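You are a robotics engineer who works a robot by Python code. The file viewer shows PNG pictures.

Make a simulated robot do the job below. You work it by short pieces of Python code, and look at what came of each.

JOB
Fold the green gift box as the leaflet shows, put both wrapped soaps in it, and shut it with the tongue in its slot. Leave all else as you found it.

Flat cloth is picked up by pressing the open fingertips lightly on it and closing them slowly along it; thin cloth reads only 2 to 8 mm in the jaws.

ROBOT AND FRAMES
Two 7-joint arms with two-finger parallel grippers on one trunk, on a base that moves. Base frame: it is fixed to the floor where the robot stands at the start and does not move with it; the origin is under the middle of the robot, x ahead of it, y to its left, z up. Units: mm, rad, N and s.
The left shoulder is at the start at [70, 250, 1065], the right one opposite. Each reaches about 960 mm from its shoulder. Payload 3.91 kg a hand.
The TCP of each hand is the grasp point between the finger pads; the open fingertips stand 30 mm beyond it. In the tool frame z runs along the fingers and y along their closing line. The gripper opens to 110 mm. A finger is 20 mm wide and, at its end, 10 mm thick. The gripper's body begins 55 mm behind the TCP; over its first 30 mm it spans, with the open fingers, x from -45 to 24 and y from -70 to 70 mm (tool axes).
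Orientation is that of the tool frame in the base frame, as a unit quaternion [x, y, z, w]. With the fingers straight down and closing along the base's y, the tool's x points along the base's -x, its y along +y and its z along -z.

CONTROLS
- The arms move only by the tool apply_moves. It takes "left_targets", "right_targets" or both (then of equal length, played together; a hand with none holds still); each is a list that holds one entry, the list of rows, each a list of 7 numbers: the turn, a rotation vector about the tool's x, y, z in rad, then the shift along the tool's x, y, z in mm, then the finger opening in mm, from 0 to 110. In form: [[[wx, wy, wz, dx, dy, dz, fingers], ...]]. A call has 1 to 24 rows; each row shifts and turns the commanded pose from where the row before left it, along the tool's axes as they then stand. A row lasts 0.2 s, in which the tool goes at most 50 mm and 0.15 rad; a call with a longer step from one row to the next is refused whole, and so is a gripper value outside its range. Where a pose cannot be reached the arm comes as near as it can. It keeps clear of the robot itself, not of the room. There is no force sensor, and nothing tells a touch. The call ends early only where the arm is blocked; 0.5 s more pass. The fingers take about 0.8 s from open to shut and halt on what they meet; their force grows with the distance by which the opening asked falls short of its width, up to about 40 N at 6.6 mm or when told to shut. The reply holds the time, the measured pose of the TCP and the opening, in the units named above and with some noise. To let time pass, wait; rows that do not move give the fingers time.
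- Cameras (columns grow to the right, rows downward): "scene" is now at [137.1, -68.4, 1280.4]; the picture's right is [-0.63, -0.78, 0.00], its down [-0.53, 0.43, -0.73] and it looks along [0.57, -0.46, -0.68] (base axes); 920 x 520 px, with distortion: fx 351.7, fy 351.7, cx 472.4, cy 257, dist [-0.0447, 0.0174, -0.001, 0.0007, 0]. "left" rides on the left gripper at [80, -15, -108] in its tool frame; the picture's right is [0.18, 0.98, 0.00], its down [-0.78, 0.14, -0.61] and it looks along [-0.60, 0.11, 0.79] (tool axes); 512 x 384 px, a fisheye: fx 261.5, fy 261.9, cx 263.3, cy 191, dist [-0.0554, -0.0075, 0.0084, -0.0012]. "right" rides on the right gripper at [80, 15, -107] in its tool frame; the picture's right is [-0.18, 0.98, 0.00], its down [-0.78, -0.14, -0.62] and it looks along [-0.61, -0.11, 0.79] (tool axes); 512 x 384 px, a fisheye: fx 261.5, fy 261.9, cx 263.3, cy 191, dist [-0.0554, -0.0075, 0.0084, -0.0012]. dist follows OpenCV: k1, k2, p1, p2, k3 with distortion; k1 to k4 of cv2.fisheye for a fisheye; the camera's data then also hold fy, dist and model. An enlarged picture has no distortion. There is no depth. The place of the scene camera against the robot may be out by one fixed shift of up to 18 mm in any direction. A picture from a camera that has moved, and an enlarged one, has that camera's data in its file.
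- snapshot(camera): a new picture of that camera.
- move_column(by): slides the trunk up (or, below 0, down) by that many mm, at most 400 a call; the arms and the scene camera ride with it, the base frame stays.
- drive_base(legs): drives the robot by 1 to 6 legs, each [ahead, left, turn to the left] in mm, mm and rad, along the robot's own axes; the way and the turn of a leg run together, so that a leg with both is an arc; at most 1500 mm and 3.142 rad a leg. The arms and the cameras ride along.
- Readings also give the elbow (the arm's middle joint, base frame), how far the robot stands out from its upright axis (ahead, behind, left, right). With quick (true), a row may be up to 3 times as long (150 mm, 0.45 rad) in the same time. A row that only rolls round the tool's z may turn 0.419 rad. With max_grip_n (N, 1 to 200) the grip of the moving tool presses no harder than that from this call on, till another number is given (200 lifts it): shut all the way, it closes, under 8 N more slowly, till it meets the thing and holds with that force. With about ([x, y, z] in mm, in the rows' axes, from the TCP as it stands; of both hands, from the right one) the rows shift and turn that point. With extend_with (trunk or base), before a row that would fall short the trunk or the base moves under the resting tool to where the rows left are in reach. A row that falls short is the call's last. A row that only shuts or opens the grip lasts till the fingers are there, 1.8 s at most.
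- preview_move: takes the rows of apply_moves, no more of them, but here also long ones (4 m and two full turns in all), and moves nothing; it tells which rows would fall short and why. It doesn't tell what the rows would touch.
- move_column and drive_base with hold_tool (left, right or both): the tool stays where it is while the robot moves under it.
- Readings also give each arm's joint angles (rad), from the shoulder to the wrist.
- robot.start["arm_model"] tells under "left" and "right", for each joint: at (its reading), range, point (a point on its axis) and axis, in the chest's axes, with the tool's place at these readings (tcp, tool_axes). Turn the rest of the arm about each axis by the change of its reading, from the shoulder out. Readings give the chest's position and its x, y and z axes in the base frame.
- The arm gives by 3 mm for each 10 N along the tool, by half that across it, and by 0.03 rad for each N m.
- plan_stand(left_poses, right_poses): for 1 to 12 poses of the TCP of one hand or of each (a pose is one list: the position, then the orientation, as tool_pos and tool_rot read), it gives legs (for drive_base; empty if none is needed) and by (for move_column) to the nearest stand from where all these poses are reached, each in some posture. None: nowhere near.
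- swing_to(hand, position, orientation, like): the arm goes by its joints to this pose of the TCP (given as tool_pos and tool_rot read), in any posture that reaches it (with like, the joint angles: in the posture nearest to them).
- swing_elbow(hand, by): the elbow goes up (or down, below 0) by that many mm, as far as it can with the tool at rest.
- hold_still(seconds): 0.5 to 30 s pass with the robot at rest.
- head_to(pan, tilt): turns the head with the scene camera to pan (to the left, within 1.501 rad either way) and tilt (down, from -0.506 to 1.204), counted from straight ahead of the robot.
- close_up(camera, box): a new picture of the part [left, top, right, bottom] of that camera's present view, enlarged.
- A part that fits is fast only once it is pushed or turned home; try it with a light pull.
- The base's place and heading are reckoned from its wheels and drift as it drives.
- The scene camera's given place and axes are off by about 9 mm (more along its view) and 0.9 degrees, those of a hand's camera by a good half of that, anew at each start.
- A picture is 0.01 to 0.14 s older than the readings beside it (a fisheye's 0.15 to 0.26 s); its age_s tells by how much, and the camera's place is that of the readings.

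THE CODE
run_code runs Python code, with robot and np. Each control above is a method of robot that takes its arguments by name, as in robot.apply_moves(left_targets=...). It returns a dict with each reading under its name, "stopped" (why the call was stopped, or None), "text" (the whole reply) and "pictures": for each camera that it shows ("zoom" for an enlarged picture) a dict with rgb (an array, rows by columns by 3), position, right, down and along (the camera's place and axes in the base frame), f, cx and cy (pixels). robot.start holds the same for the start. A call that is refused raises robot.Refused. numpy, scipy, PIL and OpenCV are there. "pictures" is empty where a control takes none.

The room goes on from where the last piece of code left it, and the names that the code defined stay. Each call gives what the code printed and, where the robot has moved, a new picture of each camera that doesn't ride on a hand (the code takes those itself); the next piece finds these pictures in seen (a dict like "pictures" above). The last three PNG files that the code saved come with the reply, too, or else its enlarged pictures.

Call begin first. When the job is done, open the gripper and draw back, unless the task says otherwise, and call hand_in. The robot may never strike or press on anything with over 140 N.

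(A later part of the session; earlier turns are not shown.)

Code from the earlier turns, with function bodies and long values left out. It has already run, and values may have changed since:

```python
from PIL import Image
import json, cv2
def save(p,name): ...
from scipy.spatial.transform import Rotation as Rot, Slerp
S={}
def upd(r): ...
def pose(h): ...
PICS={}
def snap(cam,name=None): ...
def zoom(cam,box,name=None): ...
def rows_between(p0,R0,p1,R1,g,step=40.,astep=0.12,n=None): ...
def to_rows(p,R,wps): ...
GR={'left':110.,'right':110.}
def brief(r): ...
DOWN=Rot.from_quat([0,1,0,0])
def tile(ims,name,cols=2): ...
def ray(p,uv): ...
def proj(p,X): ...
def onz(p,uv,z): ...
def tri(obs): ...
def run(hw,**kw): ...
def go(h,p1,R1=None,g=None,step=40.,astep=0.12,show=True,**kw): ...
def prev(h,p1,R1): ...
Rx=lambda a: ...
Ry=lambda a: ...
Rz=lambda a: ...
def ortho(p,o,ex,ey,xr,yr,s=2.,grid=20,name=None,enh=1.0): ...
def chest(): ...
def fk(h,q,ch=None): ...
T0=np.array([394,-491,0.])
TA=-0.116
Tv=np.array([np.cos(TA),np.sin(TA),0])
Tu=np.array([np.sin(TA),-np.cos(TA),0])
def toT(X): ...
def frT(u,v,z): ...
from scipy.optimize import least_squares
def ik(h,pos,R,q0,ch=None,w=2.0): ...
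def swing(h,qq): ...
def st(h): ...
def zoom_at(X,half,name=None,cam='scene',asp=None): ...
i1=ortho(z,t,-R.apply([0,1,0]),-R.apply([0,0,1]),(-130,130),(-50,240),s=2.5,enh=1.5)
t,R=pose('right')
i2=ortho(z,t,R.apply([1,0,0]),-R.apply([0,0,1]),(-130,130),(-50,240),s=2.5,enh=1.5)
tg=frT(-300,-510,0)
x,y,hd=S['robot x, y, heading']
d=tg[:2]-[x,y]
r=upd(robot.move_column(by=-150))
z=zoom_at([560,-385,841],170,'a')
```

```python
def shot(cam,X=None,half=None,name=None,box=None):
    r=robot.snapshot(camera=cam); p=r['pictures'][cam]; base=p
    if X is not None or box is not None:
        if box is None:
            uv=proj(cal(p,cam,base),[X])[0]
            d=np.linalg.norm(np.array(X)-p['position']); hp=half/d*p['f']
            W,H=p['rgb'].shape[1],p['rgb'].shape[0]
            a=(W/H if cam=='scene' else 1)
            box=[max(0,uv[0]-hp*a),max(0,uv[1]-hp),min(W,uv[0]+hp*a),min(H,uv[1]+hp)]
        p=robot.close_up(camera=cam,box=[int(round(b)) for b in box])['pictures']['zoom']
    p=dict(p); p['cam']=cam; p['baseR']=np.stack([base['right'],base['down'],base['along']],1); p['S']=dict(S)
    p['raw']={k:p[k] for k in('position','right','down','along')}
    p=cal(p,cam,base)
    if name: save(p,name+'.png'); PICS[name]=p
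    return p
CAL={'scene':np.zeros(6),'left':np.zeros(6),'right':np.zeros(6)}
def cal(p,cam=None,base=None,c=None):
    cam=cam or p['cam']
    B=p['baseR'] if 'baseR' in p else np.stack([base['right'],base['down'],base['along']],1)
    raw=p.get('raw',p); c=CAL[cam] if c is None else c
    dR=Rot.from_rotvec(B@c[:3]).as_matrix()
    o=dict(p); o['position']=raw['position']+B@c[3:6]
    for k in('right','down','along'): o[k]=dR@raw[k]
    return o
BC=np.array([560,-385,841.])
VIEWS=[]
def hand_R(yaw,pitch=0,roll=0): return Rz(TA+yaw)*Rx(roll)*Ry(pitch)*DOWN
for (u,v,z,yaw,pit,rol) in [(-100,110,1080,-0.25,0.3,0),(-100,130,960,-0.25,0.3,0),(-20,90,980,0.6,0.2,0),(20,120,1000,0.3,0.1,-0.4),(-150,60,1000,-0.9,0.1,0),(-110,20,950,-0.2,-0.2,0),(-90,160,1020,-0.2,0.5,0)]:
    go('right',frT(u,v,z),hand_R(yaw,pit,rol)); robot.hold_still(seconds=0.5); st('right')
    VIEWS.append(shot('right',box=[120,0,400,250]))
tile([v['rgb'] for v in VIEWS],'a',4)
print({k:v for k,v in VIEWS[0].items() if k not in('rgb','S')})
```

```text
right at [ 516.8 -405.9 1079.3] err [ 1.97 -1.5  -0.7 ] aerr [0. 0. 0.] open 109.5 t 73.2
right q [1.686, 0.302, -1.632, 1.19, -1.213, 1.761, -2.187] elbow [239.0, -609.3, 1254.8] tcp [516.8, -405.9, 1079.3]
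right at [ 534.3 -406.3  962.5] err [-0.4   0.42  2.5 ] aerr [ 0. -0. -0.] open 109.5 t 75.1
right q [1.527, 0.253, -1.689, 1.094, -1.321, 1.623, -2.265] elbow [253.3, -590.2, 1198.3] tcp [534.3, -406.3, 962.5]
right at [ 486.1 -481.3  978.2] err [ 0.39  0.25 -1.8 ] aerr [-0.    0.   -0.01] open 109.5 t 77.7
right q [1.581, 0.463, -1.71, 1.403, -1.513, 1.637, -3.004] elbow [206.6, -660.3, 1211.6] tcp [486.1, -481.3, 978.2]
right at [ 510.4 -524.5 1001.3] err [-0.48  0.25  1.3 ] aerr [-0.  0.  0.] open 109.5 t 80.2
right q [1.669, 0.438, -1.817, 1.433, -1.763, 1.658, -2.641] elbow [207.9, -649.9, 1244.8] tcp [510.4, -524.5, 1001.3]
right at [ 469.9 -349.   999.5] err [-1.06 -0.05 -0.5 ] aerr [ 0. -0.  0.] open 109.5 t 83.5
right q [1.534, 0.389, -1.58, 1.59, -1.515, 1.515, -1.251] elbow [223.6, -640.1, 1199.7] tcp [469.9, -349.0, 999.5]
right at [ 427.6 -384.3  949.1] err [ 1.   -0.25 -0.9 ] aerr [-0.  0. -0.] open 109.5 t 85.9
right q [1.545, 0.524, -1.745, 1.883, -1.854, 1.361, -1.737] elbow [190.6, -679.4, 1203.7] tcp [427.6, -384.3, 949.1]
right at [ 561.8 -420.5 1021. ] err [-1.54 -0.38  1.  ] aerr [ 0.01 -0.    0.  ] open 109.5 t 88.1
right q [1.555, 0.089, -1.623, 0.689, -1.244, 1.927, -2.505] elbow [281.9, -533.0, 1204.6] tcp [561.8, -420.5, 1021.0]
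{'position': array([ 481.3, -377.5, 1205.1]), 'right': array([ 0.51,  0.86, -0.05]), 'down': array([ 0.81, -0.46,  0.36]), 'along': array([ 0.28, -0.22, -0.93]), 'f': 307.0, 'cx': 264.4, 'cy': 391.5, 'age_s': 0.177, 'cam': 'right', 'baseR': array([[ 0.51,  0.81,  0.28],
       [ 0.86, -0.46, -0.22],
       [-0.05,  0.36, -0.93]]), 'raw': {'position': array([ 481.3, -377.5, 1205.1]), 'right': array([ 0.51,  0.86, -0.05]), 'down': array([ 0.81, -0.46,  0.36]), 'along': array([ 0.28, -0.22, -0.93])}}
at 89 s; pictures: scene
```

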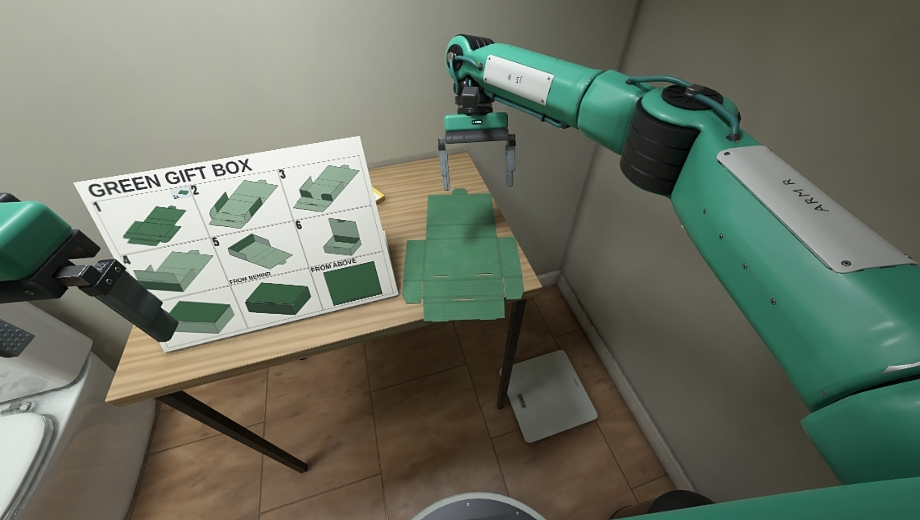

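View /workdir/runs/start0/a.png

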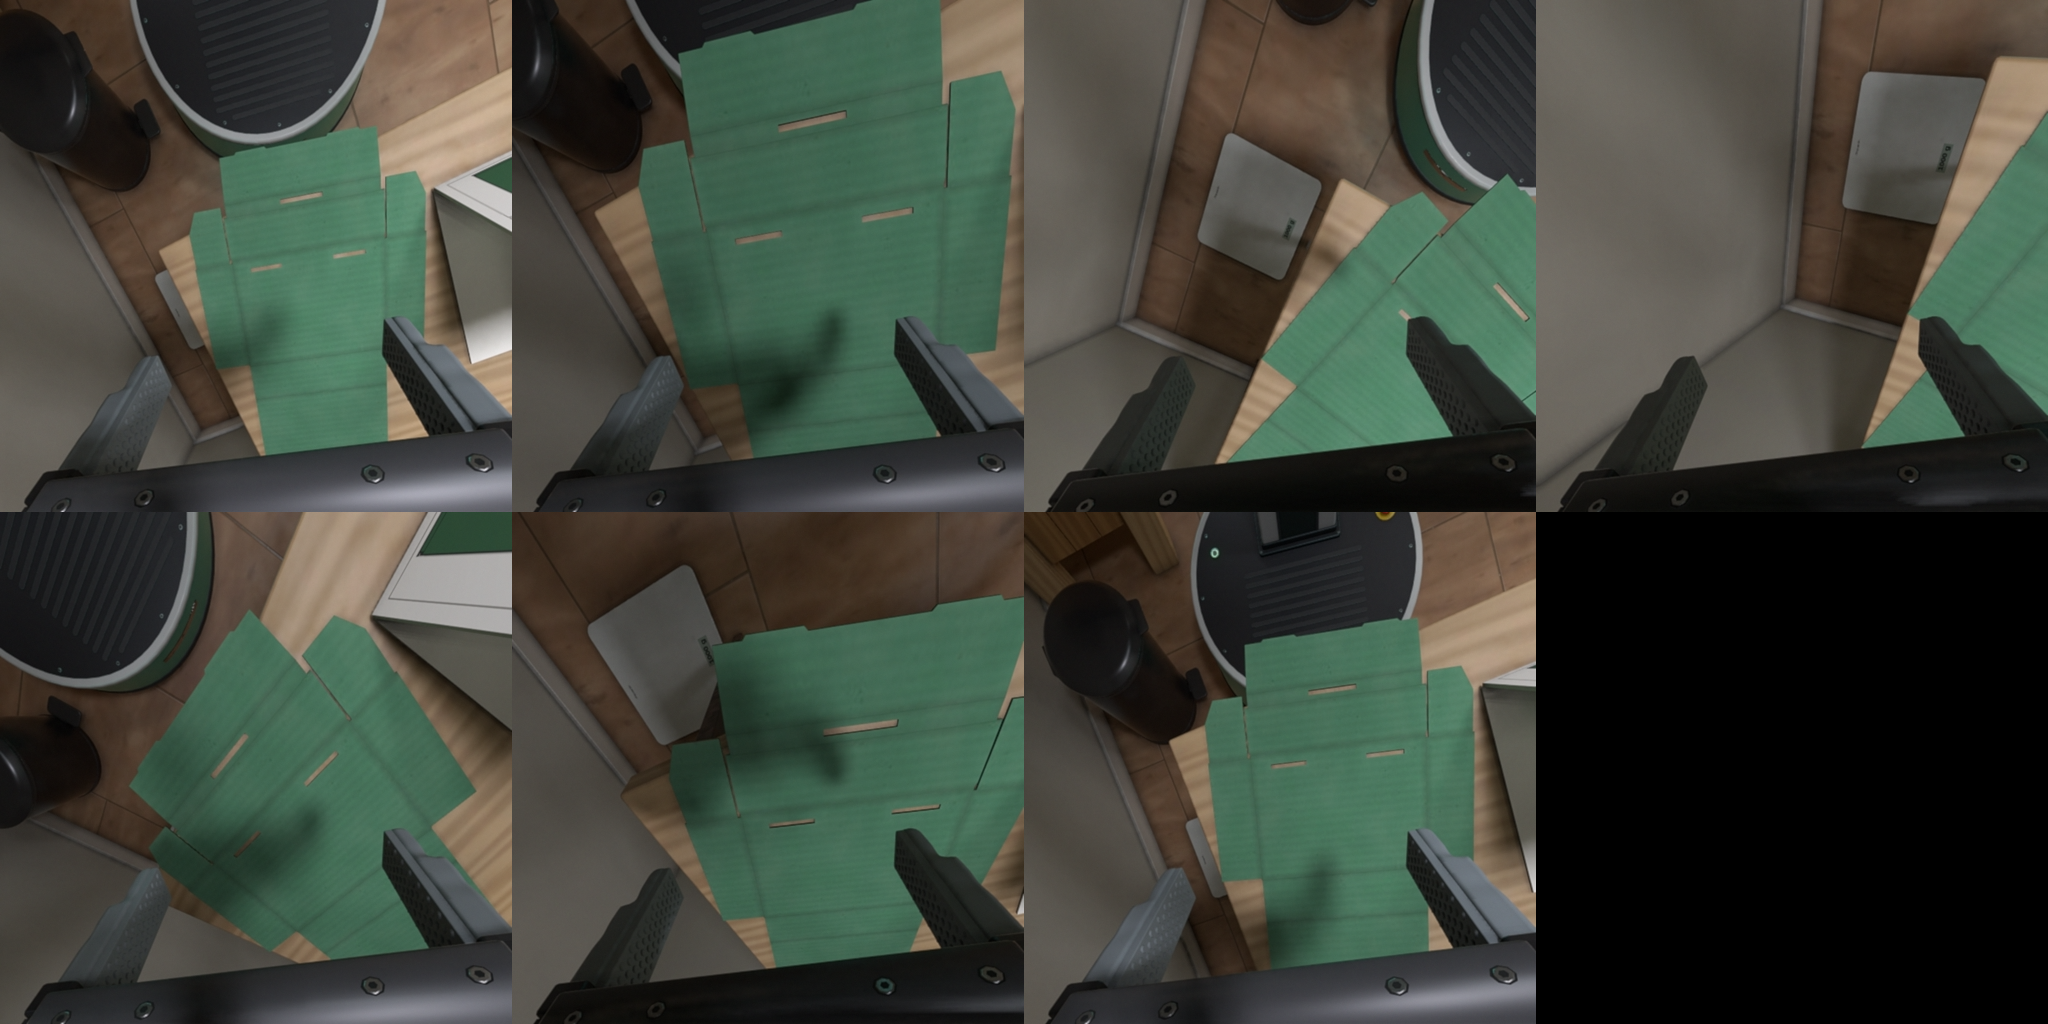

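```python
LF=dict(BR=frT(-279,55,842),TR=frT(-283,214,1110),BL=frT(-702,55,842),TL=frT(-706,214,1110))
g1,g2=np.meshgrid(np.linspace(0,1,30),np.linspace(0,1,24))
LEAF=(LF['BR']+(LF['BL']-LF['BR'])*g1[...,None]+(LF['TR']-LF['BR'])*g2[...,None]).reshape(-1,3)
FOOT=(frT(-279,55,845)+(-423*Tu)*g1[...,None]+195*Tv*g2[...,None]).reshape(-1,3)
LEAF=np.r_[LEAF,FOOT]
def spheres(h,q,g=None,ch=None):
    t,R,P,_=fk(h,q,ch); g=GR[h] if g is None else g
    L=[]
    for s in np.linspace(0,1,8): L.append((*(P[1]+(P[3]-P[1])*s),62,0))
    for s in np.linspace(0,0.5,6): L.append((*(P[3]+(P[5]-P[3])*s),56,1))
    for s in np.linspace(0.55,1,6): L.append((*(P[3]+(P[5]-P[3])*s),46,1))
    for c,r in hand_sph(g): L.append((*(t+R.apply(c)),r,2))
    return np.array(L)
def hand_sph(g):
    L=[((0,0,-190),46),((0,0,-160),36),((0,0,-130),38),((95,0,-118),30),((55,0,-130),14),((-30,0,-85),24)]
    for y in(-38,-12,12,38):
        for z in(-72,-95): L.append(((0,y,z),31))
    for sg in(-1,1):
        for z in(22,8,-8,-25,-42,-58): L.append(((0,sg*(g/2+6),z),12))
    return L
def clear(h,q=None,g=None,ch=None):
    q=S[h+'_joint angles'] if q is None else q
    s=spheres(h,q,g,ch)
    d=np.linalg.norm(s[:,None,:3]-LEAF[None],axis=2).min(1)-s[:,3]
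    T=toT(s[:,:3]); wall=(438-T[:,0]-s[:,3]).min(); back=(560-T[:,1]-s[:,3]).min()
    return dict(leaf=round(d.min()),part=int(s[d.argmin(),4]),wall=round(wall),back=round(back))
def armgap(ql=None,qr=None):
    a=spheres('left',S['left_joint angles'] if ql is None else ql); b=spheres('right',S['right_joint angles'] if qr is None else qr)
    return round((np.linalg.norm(a[:,None,:3]-b[None,:,:3],axis=2)-a[:,None,3]-b[None,:,3]).min())
def sim(h,poses,q=None,verbose=True):
    q=np.array(S[h+'_joint angles'] if q is None else q); p,R=fk(h,q)[:2]; out=[]
    for (p1,R1) in poses:
        m=dict(leaf=999,wall=999,back=999,gap=999); em=0
        for (pp,RR,_) in rows_between(p,R,np.array(p1,float),R1,0,60,0.2):
            q,e,ea=ik(h,pp,RR,q); c=clear(h,q); c['gap']=armgap(**{('ql' if h=='left' else 'qr'):q}); em=max(em,e+ea*300)
            for k in m: m[k]=min(m[k],c[k])
        p,R=np.array(p1,float),R1
        if verbose: print(h,toT(p1),m,'ikerr',round(em,1),'q',q)
    return q
def st(h): print(h,'q',S[h+'_joint angles'],'elbowT',toT(S[h+'_elbow']).round(),'tcpT',toT(S[h+'_tool_pos']).round(1),clear(h),'gap',armgap())
go('right',frT(150,-100,1080),hand_R(-0.2)); st('right')
LP=[(frT(u,v,z),hand_R(yaw,pit,rol)) for (u,v,z,yaw,pit,rol) in [(-300,-80,1100,-0.25,0,0),(-110,60,1060,-0.25,0.2,0),(-100,90,960,-0.25,0.2,0),(-80,60,980,0.5,0.1,0),(-150,40,1000,-1.0,0.1,0),(-110,20,950,-0.2,-0.2,0),(-70,40,1000,-0.3,0.0,0.3)]]
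sim('left',LP)
```

```text
right at [ 279.1 -626.1 1079.9] err [ 1.79  2.32 -0.1 ] aerr [-0.01 -0.    0.  ] open 109.5 t 91.5
right q [1.669, 1.203, -1.531, 2.04, -1.489, 1.672, -2.309] elbowT [ 348. -411. 1231.] tcpT [ 147.5  -98.5 1079.9] {'leaf': 423, 'part': 2, 'wall': 30, 'back': 609} gap 376
left [-300.  -80. 1100.] {'leaf': 212, 'wall': 667, 'back': 527, 'gap': 301} ikerr 0.0 q [ 1.89  0.58 -1.7   2.16 -1.32  1.47 -1.63]
left [-110.   60. 1060.] {'leaf': 125, 'wall': 474, 'back': 417, 'gap': 167} ikerr 0.0 q [ 1.71  0.06 -1.71  1.22 -1.22  1.59 -2.04]
left [-100.   90.  960.] {'leaf': 109, 'wall': 464, 'back': 387, 'gap': 180} ikerr 0.0 q [ 1.57 -0.01 -1.78  1.05 -1.3   1.5  -2.16]
left [-80.  60. 980.] {'leaf': 115, 'wall': 448, 'back': 398, 'gap': 105} ikerr 0.0 q [ 1.64  0.02 -1.82  1.25 -1.32  1.33 -1.26]
left [-150.   40. 1000.] {'leaf': 92, 'wall': 456, 'back': 438, 'gap': 121} ikerr 0.0 q [ 1.67  0.16 -1.78  1.47 -1.41  1.48 -2.65]
left [-110.   20.  950.] {'leaf': 94, 'wall': 475, 'back': 463, 'gap': 140} ikerr 0.0 q [ 1.64  0.1  -1.86  1.59 -1.72  1.28 -1.6 ]
left [ -70.   40. 1000.] {'leaf': 134, 'wall': 408, 'back': 475, 'gap': 94} ikerr 0.0 q [ 1.67 -0.15 -1.82  1.16 -1.48  1.65 -1.95]
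at 92 s; pictures: scene
```

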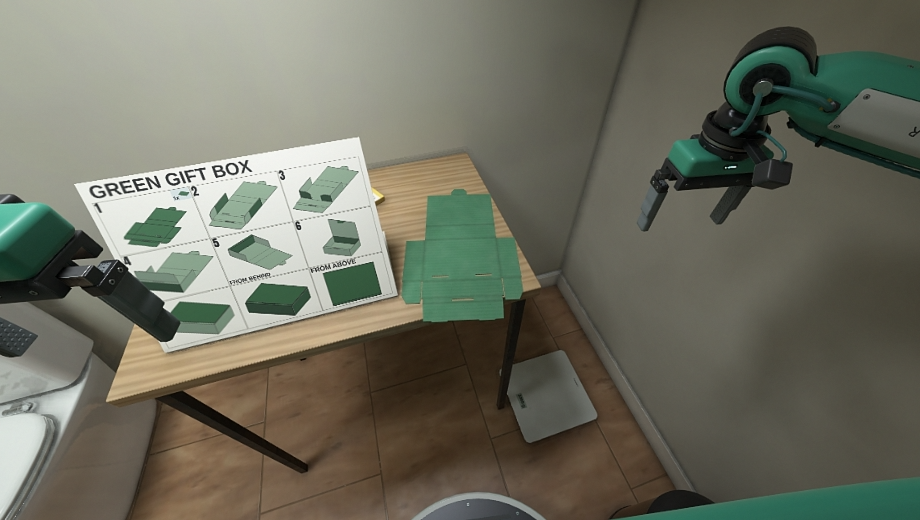

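```python
go('left',*LP[0]); 
for p_,R_ in LP[1:]:
    go('left',p_,R_,show=False); robot.hold_still(seconds=0.5); st('left')
    VIEWS.append(shot('left',box=[120,0,400,250]))
go('left',frT(-330,-120,1080),hand_R(-0.25)); robot.hold_still(seconds=0.5)
SV=[shot('scene',BC,175) for i in range(3)]
tile([cv2.resize(v['rgb'],(384,384)) for v in VIEWS[7:]],'a',3)
```

```text
left at [ 351.3 -186.6 1099.7] err [ 2.04 -2.84 -0.3 ] aerr [-0. -0. -0.] open 110.0 t 94.0
left q [1.742, 0.07, -1.726, 1.255, -1.185, 1.583, -2.033] elbowT [-461.   -0. 1273.] tcpT [-109.1   57.2 1059. ] {'leaf': 132, 'part': 2, 'wall': 475, 'back': 424} gap 165
left q [1.593, 0.016, -1.787, 1.098, -1.285, 1.489, -2.143] elbowT [-436.   -5. 1216.] tcpT [-100.    89.3  958.8] {'leaf': 106, 'part': 2, 'wall': 467, 'back': 391} gap 194
left q [1.669, 0.044, -1.824, 1.285, -1.314, 1.321, -1.241] elbowT [-450.   -1. 1248.] tcpT [-79.9  61.4 981.1] {'leaf': 149, 'part': 1, 'wall': 452, 'back': 440} gap 109
left q [1.688, 0.173, -1.773, 1.499, -1.389, 1.484, -2.641] elbowT [-502.    3. 1253.] tcpT [-149.7   40.1 1000.6] {'leaf': 92, 'part': 2, 'wall': 529, 'back': 455} gap 191
left q [1.684, 0.108, -1.881, 1.628, -1.684, 1.258, -1.583] elbowT [-473.    6. 1247.] tcpT [-110.6   18.6  950.6] {'leaf': 114, 'part': 2, 'wall': 478, 'back': 495} gap 143
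left q [1.726, -0.14, -1.857, 1.206, -1.426, 1.618, -1.93] elbowT [-379.  -29. 1262.] tcpT [-68.6  41.3 999.3] {'leaf': 155, 'part': 2, 'wall': 411, 'back': 478} gap 95
left at [ 311.8 -147.5 1081.4] err [-1.2   1.83  1.4 ] aerr [0. 0. 0.] open 110.0 t 110.9
at 111 s; pictures: scene, a.png
```

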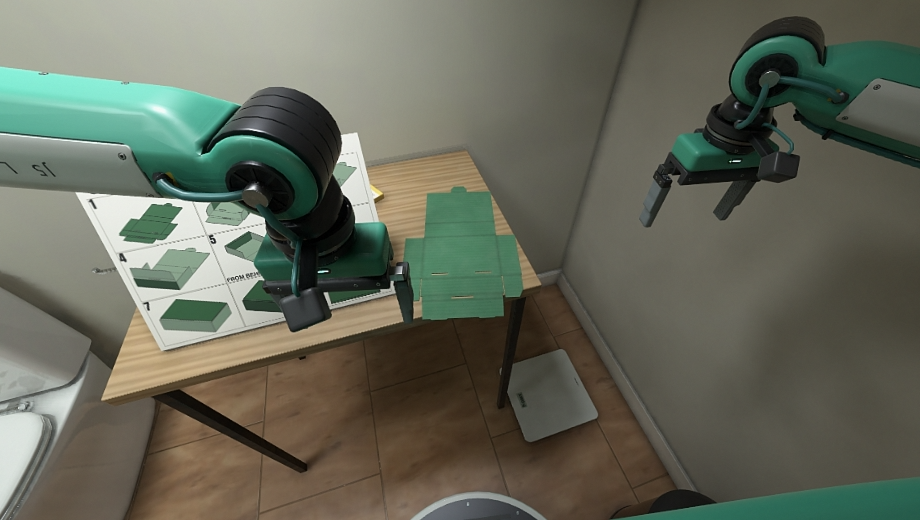

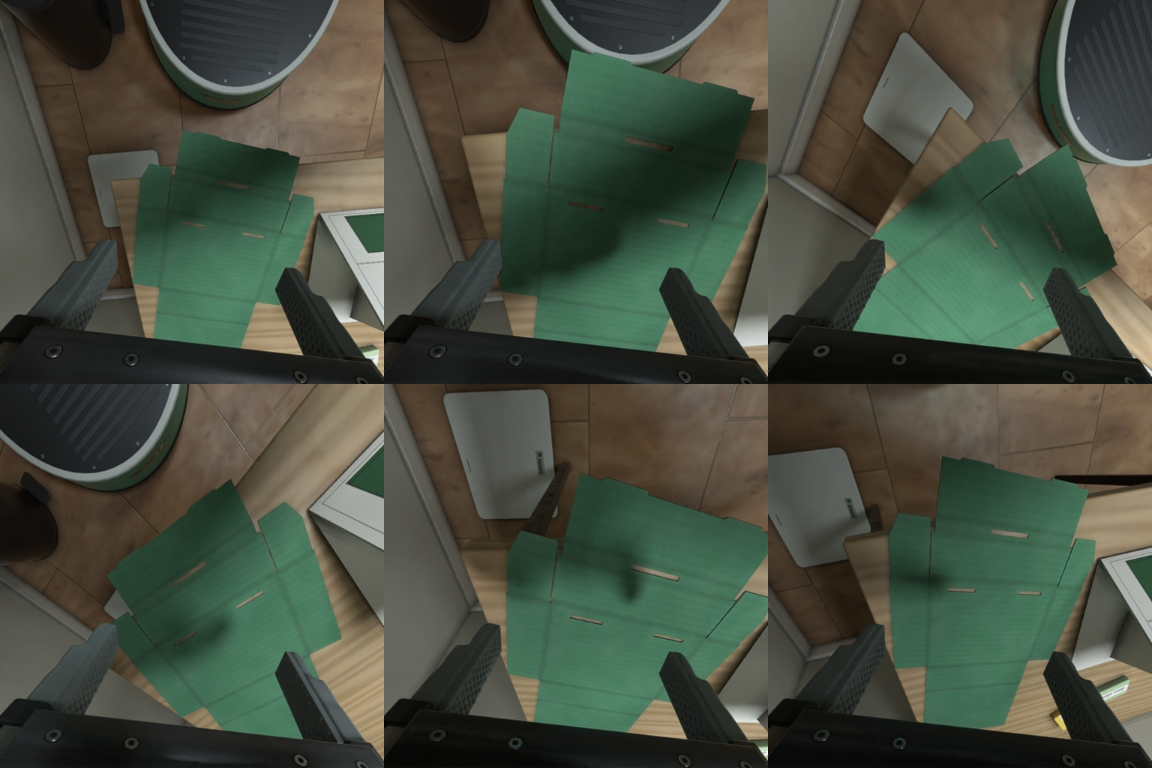

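```python
SH0=dict(a=82,yl=160,tw=20.3,yt=184.5,so=124,eo=122.8,ye=-172,ei=84.5,iw1=79.3,iw2=76.5,yi=-214.5,ytab=-216.5,s0=28.5,s1=62.5,sy0=-105,sy1=-109,w=21.7,wy0=-165.5,wy1=-169.5,th=1.5)
KEYS=list(SH0)
def blank_edges(s):
    E=[((s['a'],8),(s['a'],s['yl']-4),(1,0)),((26,s['yl']),(s['a']-4,s['yl']),(0,1)),((0,s['yt']),(9,s['yt']),(0,1)),((s['tw'],s['yl']+3),(s['tw'],s['yl']+10),(1,0)),
       ((s['a']+5,0),(s['so']-4,0),(0,1)),((s['so'],-4),(s['so'],-112),(1,0)),((s['eo'],-123),(s['eo'],-148),(1,0)),((s['ei']+3,s['ye']),(110,s['ye']),(0,-1)),
       ((s['iw1'],-174),(s['iw2'],s['yi']+2),(1,0)),((0,s['yi']),(25,s['yi']),(0,-1)),((65,s['yi']),(74,s['yi']),(0,-1)),((35,s['ytab']),(56,s['ytab']),(0,-1)),
       ((s['s0']+3,s['sy0']),(s['s1']-3,s['sy0']),(0,-1)),((s['s0']+3,s['sy1']),(s['s1']-3,s['sy1']),(0,1)),
       ((s['s0'],(s['sy0']+s['sy1'])/2),)*2+((1,0),),((s['s1'],(s['sy0']+s['sy1'])/2),)*2+((-1,0),),
       ((0,s['wy0']),(s['w']-3,s['wy0']),(0,-1)),((0,s['wy1']),(s['w']-3,s['wy1']),(0,1)),((s['w'],(s['wy0']+s['wy1'])/2),)*2+((-1,0),),((s['ei'],-166),(s['ei'],-169),(-1,0))]
    NS=[14,6,2,2,5,12,4,4,5,3,2,3,4,4,1,1,2,2,1,1]
    P=[];N=[]
    for (a,b,n),k in zip(E,NS):
        for t in (np.linspace(0,1,k) if k>1 else [0.5]):
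            q=np.array(a)+(np.array(b)-np.array(a))*t
            for sg in(1,-1): P.append((sg*q[0],q[1])); N.append((sg*n[0],n[1]))
    return np.array(P),np.array(N,float)
def bframe(bp):
    a=bp[2]; return np.array([bp[0],bp[1],bp[3]]),np.array([np.sin(a),-np.cos(a),0]),np.array([np.cos(a),np.sin(a),0])
def chroma(p):
    if 'chr' not in p:
        im=cv2.GaussianBlur(p['rgb'].astype(np.float32),(0,0),0.7); p['chr']=(im[...,1]-im[...,0])/(im[...,1]+im[...,0]+12)
    return p['chr']
def edge_pts(p,bp,s):
    P,N=blank_edges(s); o,ex,ey=bframe(bp)
    X=o+P[:,:1]*ex+P[:,1:]*ey; Nw=N[:,:1]*ex+N[:,1:]*ey
    vis=((p['position']-X)*Nw).sum(1)>0
    X[:,2]-=vis*s['th']
    return X,Nw
from scipy.ndimage import map_coordinates
def find_edges(p,X,Nw,rng,gmin=0.12):
    ts=np.arange(-rng-1.5,rng+1.5,0.2)
    uv=proj(p,(X[:,None]+Nw[:,None]*ts[None,:,None]).reshape(-1,3)).reshape(len(X),len(ts),2)
    C=chroma(p); H,W=C.shape
    ok=(uv[...,0].min(1)>1)&(uv[...,0].max(1)<W-2)&(uv[...,1].min(1)>1)&(uv[...,1].max(1)<H-2)
    v=map_coordinates(C,[uv[...,1],uv[...,0]],order=1,mode='nearest')
    out=[]
    for i in np.where(ok)[0]:
        thr=0.5*(v[i].max()+v[i].min())
        if v[i].max()<gmin or v[i].min()>-0.02: continue
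        k=np.where((v[i,:-1]>thr)&(v[i,1:]<=thr))[0]
        if len(k)==0: continue
        k=k[np.argmin(abs(ts[k]))]; f=(v[i,k]-thr)/(v[i,k]-v[i,k+1])
        out.append((i,*(uv[i,k]*(1-f)+uv[i,k+1]*f)))
    return np.array(out).reshape(-1,3)
def edge_res(p,X,Nw,ob):
    if len(ob)==0: return np.zeros(0)
    i=ob[:,0].astype(int); d=ray(p,ob[:,1:]); Y=p['position']+d*((X[i,2]-p['position'][2])/d[:,2])[:,None]
    return ((Y-X[i])*Nw[i]).sum(1)
ALL=VIEWS+SV
for v in ALL: chroma(v)
def unpack(x):
    c={'right':x[:6]*[.01,.01,.01,1,1,1],'left':x[6:12]*[.01,.01,.01,1,1,1],'scene':x[12:18]*[.01,.01,.01,1,1,1]}
    bp=x[18:22]*[1,1,.01,1]; s=dict(zip(KEYS,x[22:22+len(KEYS)])); pv=x[22+len(KEYS):].reshape(-1,6)*[.001,.001,.001,1,1,1]
    return c,bp,s,pv
x=np.r_[np.zeros(18),590,-394,-36.9,841,[SH0[k] for k in KEYS],np.zeros(6*len(ALL))]; x0=x.copy()
for rng in(12,7,4,2,1.5):
    c,bp,s,pv=unpack(x); OB=[]
    for v,e in zip(ALL,pv):
        pc=cal(v,c=c[v['cam']]+e); OB.append(find_edges(pc,*edge_pts(pc,bp,s),rng))
    def f(x):
        c,bp,s,pv=unpack(x); R=[]
        for v,e,ob in zip(ALL,pv,OB):
            pc=cal(v,c=c[v['cam']]+e); r=edge_res(pc,*edge_pts(pc,bp,s),ob)/0.6
            sc=max(1,rng/3); R.append(np.sign(r)*sc*np.sqrt(np.log1p((r/sc)**2)))
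        R.append(x[:12]/np.tile([.7,.7,.7,4,4,4],2)); R.append(x[12:18]/np.array([1.2,1.2,1.2,8,8,8]))
        R.append((x[22:22+len(KEYS)]-x0[22:22+len(KEYS)])/(0.3 if rng>5 else 3)); R.append((x[22+len(KEYS):].reshape(-1,6)/[1.5,1.5,1.5,.6,.6,.6]).ravel())
        return np.concatenate(R)
    x=least_squares(f,x,max_nfev=8).x
    c,bp,s,pv=unpack(x); print(rng,[len(o) for o in OB],np.sqrt((f(x)**2).mean()),bp)
np.set_printoptions(precision=3)
print(c); print({k:round(v,1) for k,v in s.items()}); print(pv*[1000,1000,1000,1,1,1])
```

```text
12 [90, 74, 28, 24, 100, 78, 72, 50, 40, 30, 72, 72, 75, 140, 140, 140] 0.935673393499529 [ 580.49 -384.34   -0.38  840.8 ]
7 [109, 88, 27, 26, 119, 95, 93, 91, 90, 66, 92, 90, 115, 141, 141, 141] 0.4125126665604656 [ 576.99 -386.56   -0.38  841.93]
4 [108, 92, 50, 27, 119, 98, 93, 92, 94, 73, 89, 92, 116, 142, 142, 142] 0.33594163873891236 [ 576.47 -387.03   -0.38  842.86]
2 [108, 92, 51, 26, 120, 98, 93, 91, 95, 72, 89, 92, 114, 142, 142, 141] 0.30895619408930786 [ 576.5  -387.01   -0.38  842.7 ]
1.5 [106, 92, 51, 26, 120, 97, 93, 91, 95, 69, 87, 91, 106, 142, 142, 141] 0.30268702042850343 [ 576.5  -387.01   -0.38  842.69]
{'right': array([ 0.007, -0.005, -0.004, -0.851, -0.163,  1.093]), 'left': array([ 0.   , -0.002,  0.004, -1.957, -1.767,  2.69 ]), 'scene': array([-0.   ,  0.006,  0.008, -7.697,  8.674, -1.64 ])}
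{'a': np.float64(80.8), 'yl': np.float64(158.7), 'tw': np.float64(19.8), 'yt': np.float64(182.5), 'so': np.float64(123.0), 'eo': np.float64(121.5), 'ye': np.float64(-169.9), 'ei': np.float64(83.7), 'iw1': np.float64(78.6), 'iw2': np.float64(76.1), 'yi': np.float64(-212.0), 'ytab': np.float64(-214.0), 's0': np.float64(27.8), 's1': np.float64(62.0), 'sy0': np.float64(-103.3), 'sy1': np.float64(-107.9), 'w': np.float64(21.7), 'wy0': np.float64(-163.2), 'wy1': np.float64(-167.8), 'th': np.float64(1.1)}
[[ 0.727  0.629 -0.4   -0.045 -0.06  -1.152]
 [ 0.916 -0.591 -0.657 -0.253 -0.645  0.612]
 [-0.88  -0.593 -0.014 -0.082  0.324  0.833]
 [-0.247  0.434  0.598  0.406  0.284  0.015]
 [ 0.342 -0.244 -0.569 -0.385 -0.398 -0.421]
 [-1.323  0.777  0.178  0.774  0.5    0.775]
 [ 0.805 -0.627  0.666 -0.435 -0.008 -0.637]
 [-0.786  0.884 -0.13   0.325  0.542 -0.557]
 [-0.523 -1.043  0.051 -0.334  0.446  0.72 ]
 [ 2.408  0.79  -0.338  0.032 -0.887 -0.562]
 [-0.865 -1.179 -0.123 -0.474  0.337  0.615]
 [ 0.032 -0.042  1.025  0.484 -0.504  0.133]
 [-0.251  0.489 -0.282 -0.078  0.026 -0.288]
 [ 0.024  0.04   0.044 -0.019  0.035 -0.008]
 [-0.005  0.027  0.045 -0.013  0.008 -0.004]
 [-0.02   0.029  0.039 -0.011  0.005  0.003]]
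at 111 s; pictures: none, as the robot has not moved
```

```python
CAL.update(c); SH={k:float(v) for k,v in s.items()}; BP=bp.copy()
o,ex,ey=bframe(BP)
v=cal(VIEWS[1],c=CAL['right']+pv[1])
ortho(v,o,ex,ey,(-130,130),(-225,60),s=4,grid=10,name='a',enh=1.6)
v=cal(SV[0]); 
ortho(v,T0+[0,0,841.5],Tu,Tv,(-330,40),(-80,420),s=2,grid=20,name='b',enh=1.4)
for i in range(3):
    r=robot.snapshot(camera='left'); print(r['pictures']['left']['position'],r['pictures']['left']['along'], r.get('left_tool_pos'))
for i in range(3):
    r=robot.hold_still(seconds=0.5); print(r['left_tool_pos'],r['left_tool_rot'])
```

```text
[ 231.3 -130.3 1189.1] [ 0.604 -0.111 -0.789] None
[ 231.3 -130.3 1189.1] [ 0.604 -0.111 -0.789] None
[ 231.3 -130.3 1189.1] [ 0.604 -0.111 -0.789] None
[312.1, -147.5, 1080.9] [0.18, 0.984, 0.001, -0.001]
[312.1, -147.5, 1080.9] [0.18, 0.984, 0.001, -0.001]
[312.1, -147.5, 1080.9] [0.18, 0.984, 0.001, -0.001]
at 113 s; pictures: scene, a.png, b.png
```

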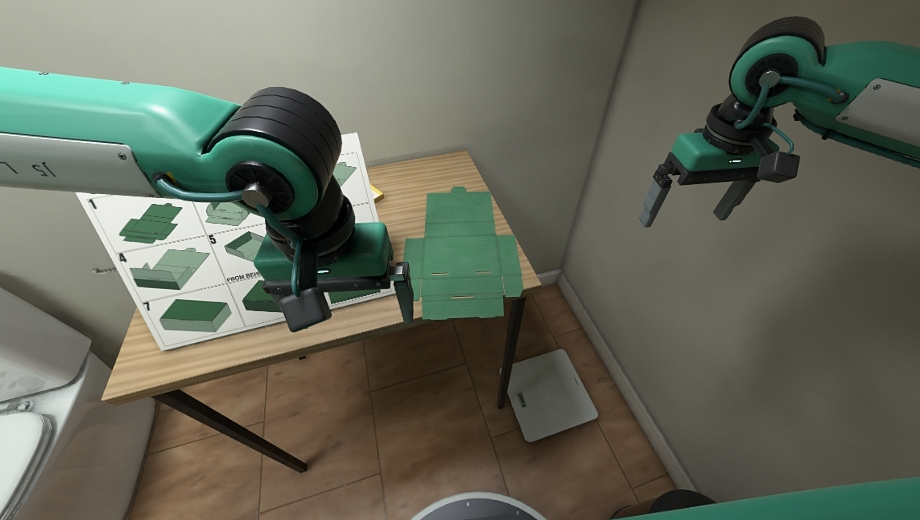

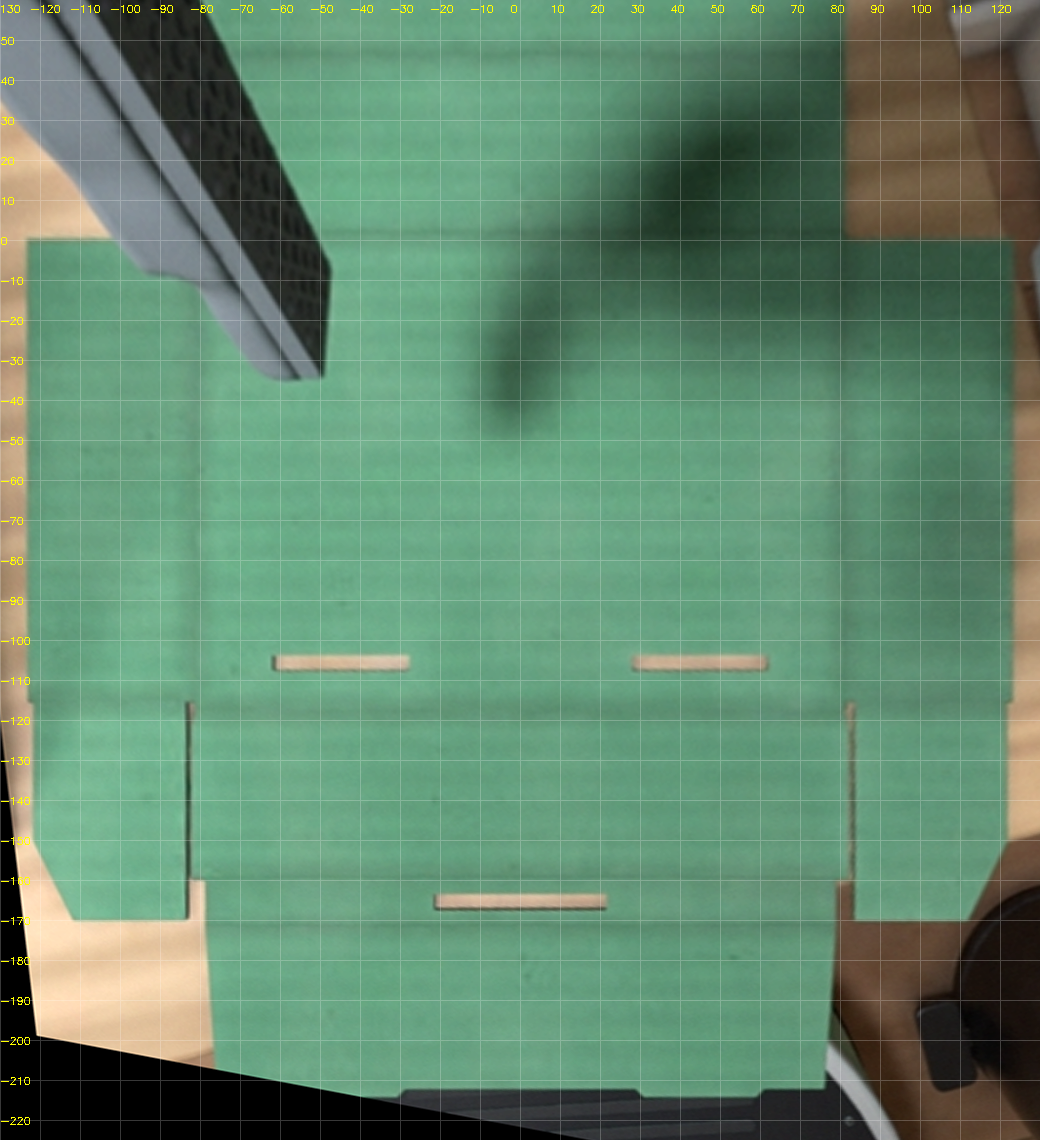

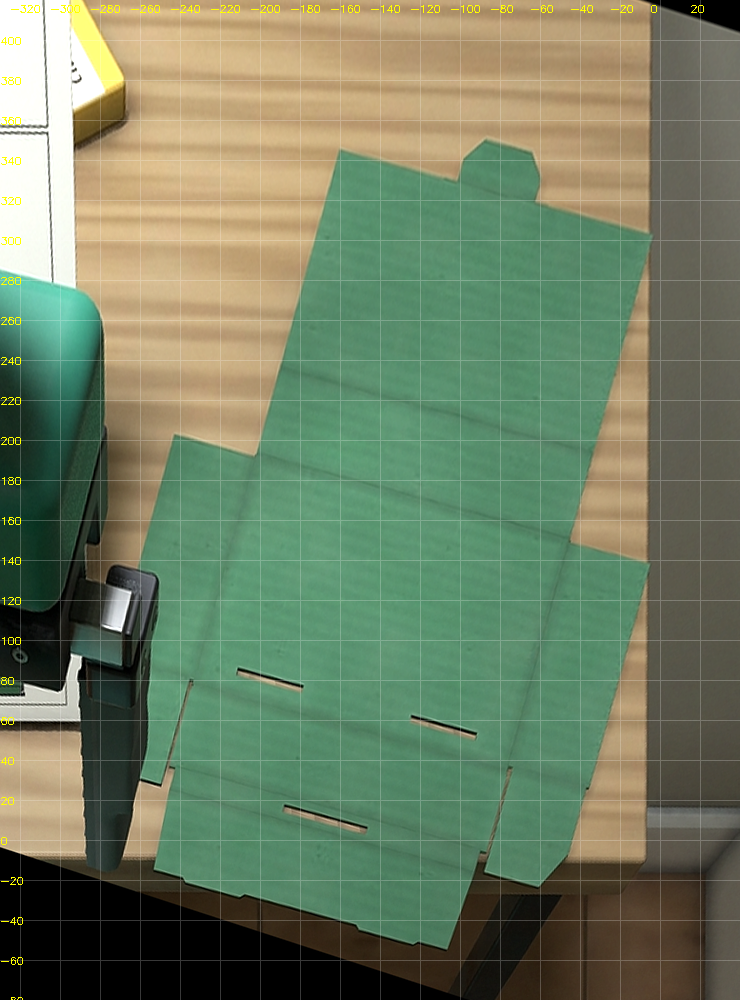

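```python
np.set_printoptions(precision=2)
T0=T0-6*Tu-10*Tv; TA=-0.121
Tv=np.array([np.cos(TA),np.sin(TA),0]); Tu=np.array([np.sin(TA),-np.cos(TA),0]); ZT=841.4
print('leaflet BR',toT(onz(cal(VIEWS[4]),[(373,106)],845)), 'foot',toT(onz(cal(VIEWS[0]),[(472,362)],845)))
for k in range(7):
    for sg in(1,-1):
        r=upd(robot.apply_moves(left_targets=[[[0,0,0.1*sg,10*sg*(sg>0)+(-9.95 if sg<0 else 0),(0.998 if sg<0 else 0),-20*sg,110]]]))
    print(r['left_tool_pos'],r['left_tool_rot'],r['time'],r['chest position'])
```

```text
leaflet BR [[-281.03   67.42  845.  ]] foot [[-281.45  255.6   845.  ]]
[312.3, -148.6, 1079.8] [0.18, 0.984, 0.003, 0.0] 114.4 [-74.9, -134.0, 1206.3]
[311.5, -149.5, 1081.1] [0.184, 0.983, 0.0, -0.002] 116.3 [-75.6, -134.5, 1214.9]
[311.8, -148.5, 1080.8] [0.18, 0.984, 0.002, 0.0] 117.9 [-75.2, -134.6, 1213.9]
[313.8, -148.2, 1080.0] [0.183, 0.983, 0.004, -0.002] 120.1 [-75.0, -134.6, 1213.8]
[311.7, -148.2, 1080.2] [0.183, 0.983, 0.002, -0.001] 121.6 [-76.4, -133.2, 1213.7]
[311.8, -146.9, 1080.7] [0.182, 0.983, 0.002, 0.002] 123.0 [-76.4, -133.2, 1213.7]
[313.5, -147.6, 1081.4] [0.183, 0.983, 0.001, -0.001] 124.5 [-76.3, -134.2, 1209.8]
at 124 s; pictures: scene
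```

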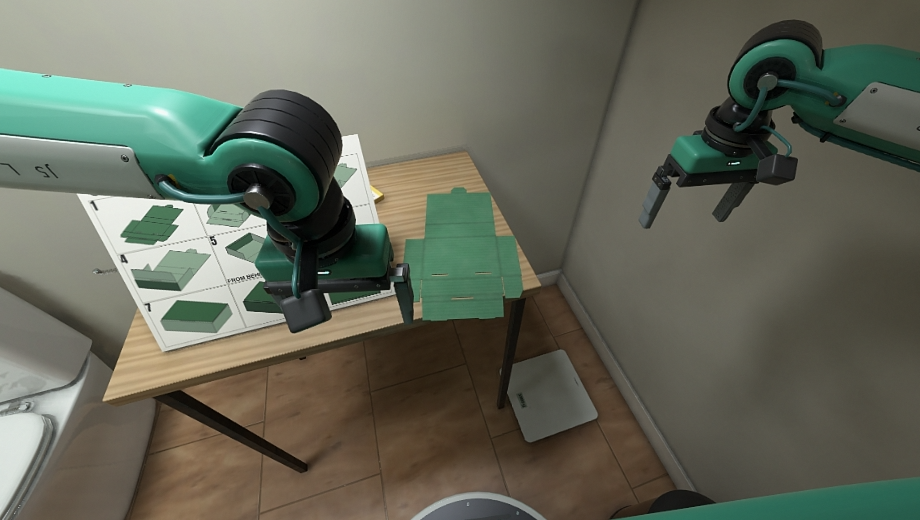

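```python
LF=dict(BR=frT(-280,66,842),TR=frT(-280,222,1110),BL=frT(-703,66,842))
LEAF=(LF['BR']+(LF['BL']-LF['BR'])*g1[...,None]+(LF['TR']-LF['BR'])*g2[...,None]).reshape(-1,3)
LEAF=np.r_[LEAF,(frT(-280,66,845)+(-423*Tu)*g1[...,None]+192*Tv*g2[...,None]).reshape(-1,3)]
CMD={h:pose(h) for h in('left','right')}; NEST={'left':1,'right':1}; FREE={'left':True,'right':True}
def resync(h): CMD[h]=pose(h); NEST[h]=1
def run(hw,check=True,**kw):
    n=max(len(v) for v in hw.values()); rows={}; W={}
    for h,w in hw.items():
        w=list(w)+[w[-1]]*(n-len(w)); W[h]=w
        rows[h]=to_rows(*CMD[h],w)
        if check:
            q=np.array(S[h+'_joint angles']); last=None
            for i,(pp,RR,g) in enumerate(w):
                if last is not None and i<n-1 and np.linalg.norm(pp-last[0])<35 and (RR*last[1].inv()).magnitude()<0.15: continue
                last=(pp,RR); q,e,ea=ik(h,pp,RR,q); c=clear(h,q,g)
                if c['leaf']<MINL or c['wall']<25 or c['back']<25 or e>4 or ea>0.02:
                    raise RuntimeError(f'check {h} row {i}/{n} {c} ik {e:.1f} {ea:.3f} q {q}')
    for i in range(0,n,24):
        r=upd(robot.apply_moves(**{h+'_targets':[rows[h][i:i+24]] for h in rows},**kw))
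        j=min(i+24,n)-1
        for h in rows: CMD[h]=W[h][j][:2]; GR[h]=W[h][j][2]
        extra=[l for l in r['text'].split('\n') if not any(l.startswith(k) for k in('time','left_','right_','trunk','robot x','stands','chest','head'))]
        if r['stopped'] or extra:
            print('NOTE',r['stopped'],extra)
        if r['stopped']:
            for h in rows: resync(h)
            raise RuntimeError('stopped')
    for h in CMD:
        if FREE[h]:
            p,R=pose(h); e=p-CMD[h][0]; a=(R*CMD[h][1].inv()).as_rotvec()
            if np.linalg.norm(e)>5 or np.linalg.norm(a)>0.03: print('BIG ERR',h,e,a); continue
            NEST[h]+=1; k=max(1/NEST[h],0.12)
            CMD[h]=(CMD[h][0]+k*e,Rot.from_rotvec(k*a)*CMD[h][1])
    return r
MINL=15
def err(h):
    p,R=pose(h); e=p-CMD[h][0]
    return np.array([e@Tu,e@Tv,e[2]]),(R*CMD[h][1].inv()).as_rotvec()
def go(h,p1,R1=None,g=None,step=40.,astep=0.12,show=True,n=None,**kw):
    p,R=CMD[h]
    if R1 is None: R1=R
    if g is None: g=GR[h]
    r=run({h:rows_between(p,R,np.array(p1,float),R1,g,step,astep,n)},**kw)
    if show:
        e,a=err(h); print(h,'T',toT(pose(h)[0]).round(1),'err',e.round(1),np.round(a*1000).astype(int),'open',S[h+'_opening'],'t',S['time'],clear(h),'gap',armgap())
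    return r
# ---- box model
BOX=dict(x=BP[0],y=BP[1],a=BP[2],z=BP[3]-0.65,rx=0,ry=0,L=0,R=0,eL=0,eR=0,F=0,S=0,I=0,B=0,D=0,T=0)
def Hm(axis,pt,deg):
    R=Rot.from_rotvec(np.array(axis,float)*np.radians(deg)).as_matrix(); M=np.eye(4); M[:3,:3]=R; M[:3,3]=np.array(pt,float)-R@np.array(pt,float); return M
HY=dict(sx=80.8,e=-115.5,F=-117.5,S=-160,I=-171.5,B=1.5,D=46,T=158.5)
def frames(b):
    M=np.eye(4); a=b['a']; M[:3,:3]=np.array([[np.sin(a),-np.cos(a),0],[np.cos(a),np.sin(a),0],[0,0,1]]).T@(Rx(np.radians(b['rx']))*Ry(np.radians(b['ry']))).as_matrix(); M[:3,3]=[b['x'],b['y'],b['z']]
    F={'base':M}
    F['L']=M@Hm((0,1,0),(-HY['sx'],0,0),b['L']); F['R']=M@Hm((0,-1,0),(HY['sx'],0,0),b['R'])
    F['eL']=F['L']@Hm((-1,0,0),(0,HY['e'],0),b['eL']); F['eR']=F['R']@Hm((-1,0,0),(0,HY['e'],0),b['eR'])
    F['F']=M@Hm((-1,0,0),(0,HY['F'],0),b['F']); F['S']=F['F']@Hm((-1,0,0),(0,HY['S'],0),b['S']); F['I']=F['S']@Hm((-1,0,0),(0,HY['I'],0),b['I'])
    F['B']=M@Hm((1,0,0),(0,HY['B'],0),b['B']); F['D']=F['B']@Hm((1,0,0),(0,HY['D'],0),b['D']); F['T']=F['D']@Hm((1,0,0),(0,HY['T'],0),b['T'])
    return F
rect=lambda x0,x1,y0,y1:[(x0,y0),(x1,y0),(x1,y1),(x0,y1)]
mir=lambda P:[(-x,y) for x,y in P]
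EAR=[(83.7,-115.5),(121.5,-115.5),(121.5,-151),(112,-170),(83.7,-170)]
POLY={'base':[rect(-80.8,80.8,-117.5,1.5),rect(27.8,62,-107.7,-103.5),rect(-62,-27.8,-107.7,-103.5)],'R':[rect(80.8,123,-115.5,0)],'L':[rect(-123,-80.8,-115.5,0)],'eR':[EAR],'eL':[mir(EAR)],
 'F':[rect(-82,82,-160,-117.5)],'S':[rect(-78.7,78.7,-171.5,-160),rect(-21.7,21.7,-167.6,-163.4)],
 'I':[[(78.7,-171.5),(76.1,-212),(61,-212),(59,-214),(31,-214),(29,-212),(-29,-212),(-31,-214),(-59,-214),(-61,-212),(-76.1,-212),(-78.7,-171.5)]],
 'B':[rect(-80.8,80.8,1.5,46)],'D':[rect(-80.8,80.8,46,158.7)],'T':[[(19.8,158.5),(19.8,171),(12,182.5),(-12,182.5),(-19.8,171),(-19.8,158.5)]]}
def bw(pan,x,y,z=0,b=None):
    return (frames(b or BOX)[pan]@[x,y,z,1])[:3]
def toB(X,b=None,pan='base'): return (np.linalg.inv(frames(b or BOX)[pan])@np.r_[X,1])[:3]
def over(p,b=None,name=None,hands=(),enh=1.3,scale=1):
    b=b or BOX; F=frames(b); im=np.clip(p['rgb']*enh,0,255).astype(np.uint8).copy()
    if scale!=1: im=cv2.resize(im,None,fx=scale,fy=scale,interpolation=cv2.INTER_CUBIC)
    def line(A,B,col):
        X=A+(B-A)*np.linspace(0,1,8)[:,None]
        if (((X-p['position'])@p['along'])<10).any(): return
        uv=(proj(p,X)+0.5)*scale-0.5
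        if abs(uv).max()<2e4: cv2.polylines(im,[np.round(uv*16).astype(np.int32)],False,col,1,cv2.LINE_AA,4)
    ov=im.copy()
    for k,polys in POLY.items():
        for P in polys:
            X=[(F[k]@[x,y,0,1])[:3] for x,y in P]
            for i in range(len(X)): line(X[i],X[(i+1)%len(X)],(255,60,255))
    for h in hands:
        t,R=np.array(p['S'][h+'_tool_pos']),Rot.from_quat(p['S'][h+'_tool_rot']); g=p['S'][h+'_opening']
        for sg in(1,-1):
            C=[t+R.apply([x,sg*(g/2+y),30]) for x,y in rect(-10,10,0,10)]
            for i in range(4): line(C[i],C[(i+1)%4],(255,255,0)); line(C[i],C[i]+R.apply([0,0,-28]),(255,255,0))
    im=cv2.addWeighted(im,0.6,ov,0.4,0)
    if name: Image.fromarray(im).save(name+'.png')
    return im
def boxR(yaw=0,pitch=0,roll=0): return Rz(BOX['a']+yaw)*Rx(roll)*Ry(pitch)*DOWN
print(toT(bw('base',0,0)),BOX['a']-TA)
go('left',frT(-380,-120,1050),hand_R(-0.25))
go('right',bw('base',20,-45,130),boxR(),g=80)
go('right',bw('base',20,-45,45),boxR())
p=shot('scene',bw('base',0,-50,20),130); over(p,name='a',hands=['right']);
```

```text
[-119.31  178.64  842.04] -0.2608999458265166
NOTE None ["left joints allow a turn about the tool's z of: [1.396, -4.538]"]
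left T [-378.9 -121.6 1049.1] err [ 0.6 -0.8 -0.5] [1 1 0] open 110.0 t 125.4 {'leaf': 233, 'part': 2, 'wall': 749, 'back': 555} gap 367
NOTE None ["right joints allow a turn about the tool's z of: [5.061, -0.873]"]
right T [-109.8  130.   972.5] err [1.2 0.  0.3] [-3  1  4] open 79.7 t 128.0 {'leaf': 106, 'part': 2, 'wall': 224, 'back': 379} gap 210
NOTE None ["right joints allow a turn about the tool's z of: [5.061, -0.873]"]
right T [-111.9  130.5  887.1] err [-0.2  0.4  0. ] [-1  3 -2] open 79.7 t 129.1 {'leaf': 99, 'part': 2, 'wall': 233, 'back': 379} gap 214
at 129 s; pictures: scene, a.png
```

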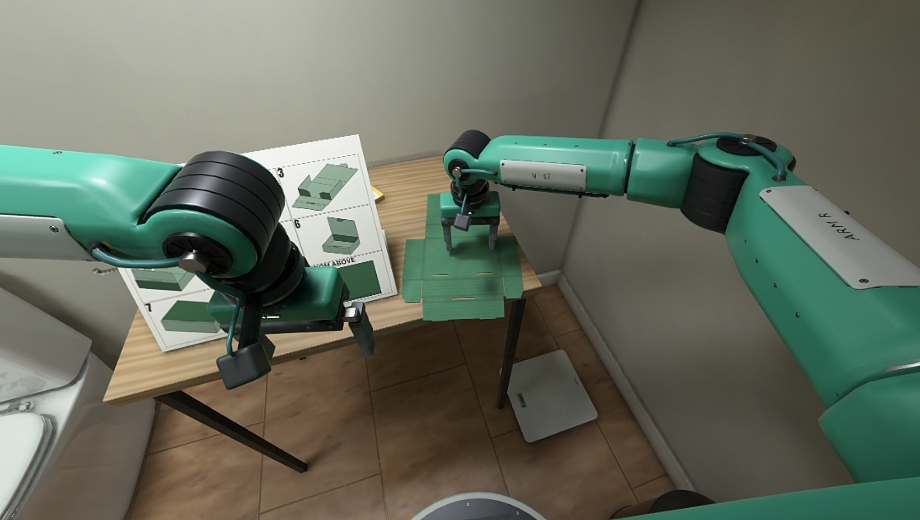

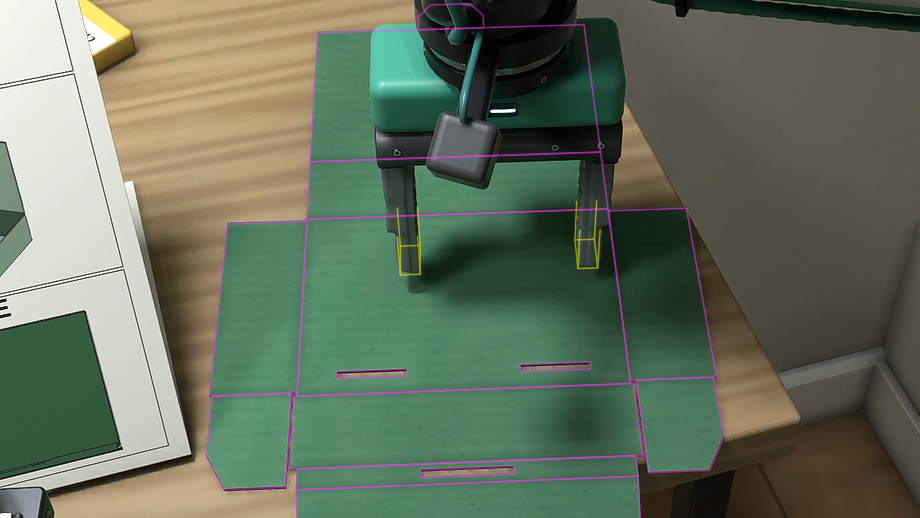

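```python
import re,inspect
_run=run
def run(hw,check=True,**kw):
    n=max(len(v) for v in hw.values()); rows={}; W={}
    for h,w in hw.items():
        w=list(w)+[w[-1]]*(n-len(w)); W[h]=w
        rows[h]=to_rows(*CMD[h],w)
        if check:
            q=np.array(S[h+'_joint angles']); last=None
            for i,(pp,RR,g) in enumerate(w):
                if last is not None and i<n-1 and np.linalg.norm(pp-last[0])<35 and (RR*last[1].inv()).magnitude()<0.15: continue
                last=(pp,RR); q,e,ea=ik(h,pp,RR,q); c=clear(h,q,g)
                if c['leaf']<MINL or c['wall']<25 or c['back']<25 or e>4 or ea>0.02:
                    raise RuntimeError(f'check {h} row {i}/{n} {c} ik {e:.1f} {ea:.3f} q {q}')
    for i in range(0,n,24):
        r=upd(robot.apply_moves(**{h+'_targets':[rows[h][i:i+24]] for h in rows},**kw))
        j=min(i+24,n)-1
        for h in rows: CMD[h]=W[h][j][:2]; GR[h]=W[h][j][2]
        extra=[l for l in r['text'].split('\n') if 'joints allow' not in l and not any(l.startswith(k) for k in('time','left_','right_','trunk','robot x','stands','chest','head'))]
        if r['stopped'] or extra:
            print('NOTE',r['stopped'],extra)
        if r['stopped']:
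            for h in rows: resync(h)
            raise RuntimeError('stopped')
    for h in CMD:
        if FREE[h]:
            p,R=pose(h); e=p-CMD[h][0]; a=(R*CMD[h][1].inv()).as_rotvec()
            if np.linalg.norm(e)>5 or np.linalg.norm(a)>0.03: print('BIG ERR',h,e,a); continue
            NEST[h]+=1; k=max(1/NEST[h],0.12)
            CMD[h]=(CMD[h][0]+k*e,Rot.from_rotvec(k*a)*CMD[h][1])
    return r
for z in (38,35,34): go('right',bw('base',20,-45,z))
FREE['right']=False
for z in (32,31,30,29,28,27): print(z,end=' '); go('right',bw('base',20,-45,z))
p=shot('right',box=[130,60,400,230],name='a')
```

```text
right T [-110.8  131.5  880.1] err [0.7 1.2 0. ] [-1  3 -1] open 79.7 t 130.5 {'leaf': 99, 'part': 2, 'wall': 235, 'back': 378} gap 215
right T [-110.3  131.5  877.7] err [1.1 1.2 0.6] [-1  2 -1] open 79.7 t 131.1 {'leaf': 99, 'part': 2, 'wall': 235, 'back': 378} gap 215
right T [-110.9  130.5  876.9] err [0.6 0.4 0.7] [-1  2 -1] open 79.7 t 131.8 {'leaf': 99, 'part': 2, 'wall': 235, 'back': 378} gap 216
32 right T [-112.5  131.2  873.5] err [-1.   1.2 -0.5] [-1  2 -1] open 79.7 t 132.3 {'leaf': 98, 'part': 2, 'wall': 236, 'back': 378} gap 215
31 right T [-112.6  131.2  873.6] err [-1.1  1.2  0.6] [-1  2 -1] open 79.7 t 132.6 {'leaf': 98, 'part': 2, 'wall': 236, 'back': 378} gap 215
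30 right T [-111.   131.1  872.3] err [0.6 1.1 0.3] [-1  2 -1] open 79.7 t 133.2 {'leaf': 98, 'part': 2, 'wall': 236, 'back': 378} gap 215
29 right T [-111.2  130.9  872. ] err [0.4 0.9 1. ] [-1  2 -1] open 79.7 t 133.7 {'leaf': 98, 'part': 2, 'wall': 236, 'back': 378} gap 215
28 right T [-111.4  130.9  872. ] err [0.2 0.9 2. ] [-1  0 -1] open 79.7 t 134.0 {'leaf': 98, 'part': 2, 'wall': 236, 'back': 379} gap 215
27 right T [-111.4  130.9  871.9] err [0.2 0.9 2.9] [ 1  0 -3] open 79.7 t 134.2 {'leaf': 98, 'part': 2, 'wall': 236, 'back': 379} gap 215
at 134 s; pictures: scene, a.png
```

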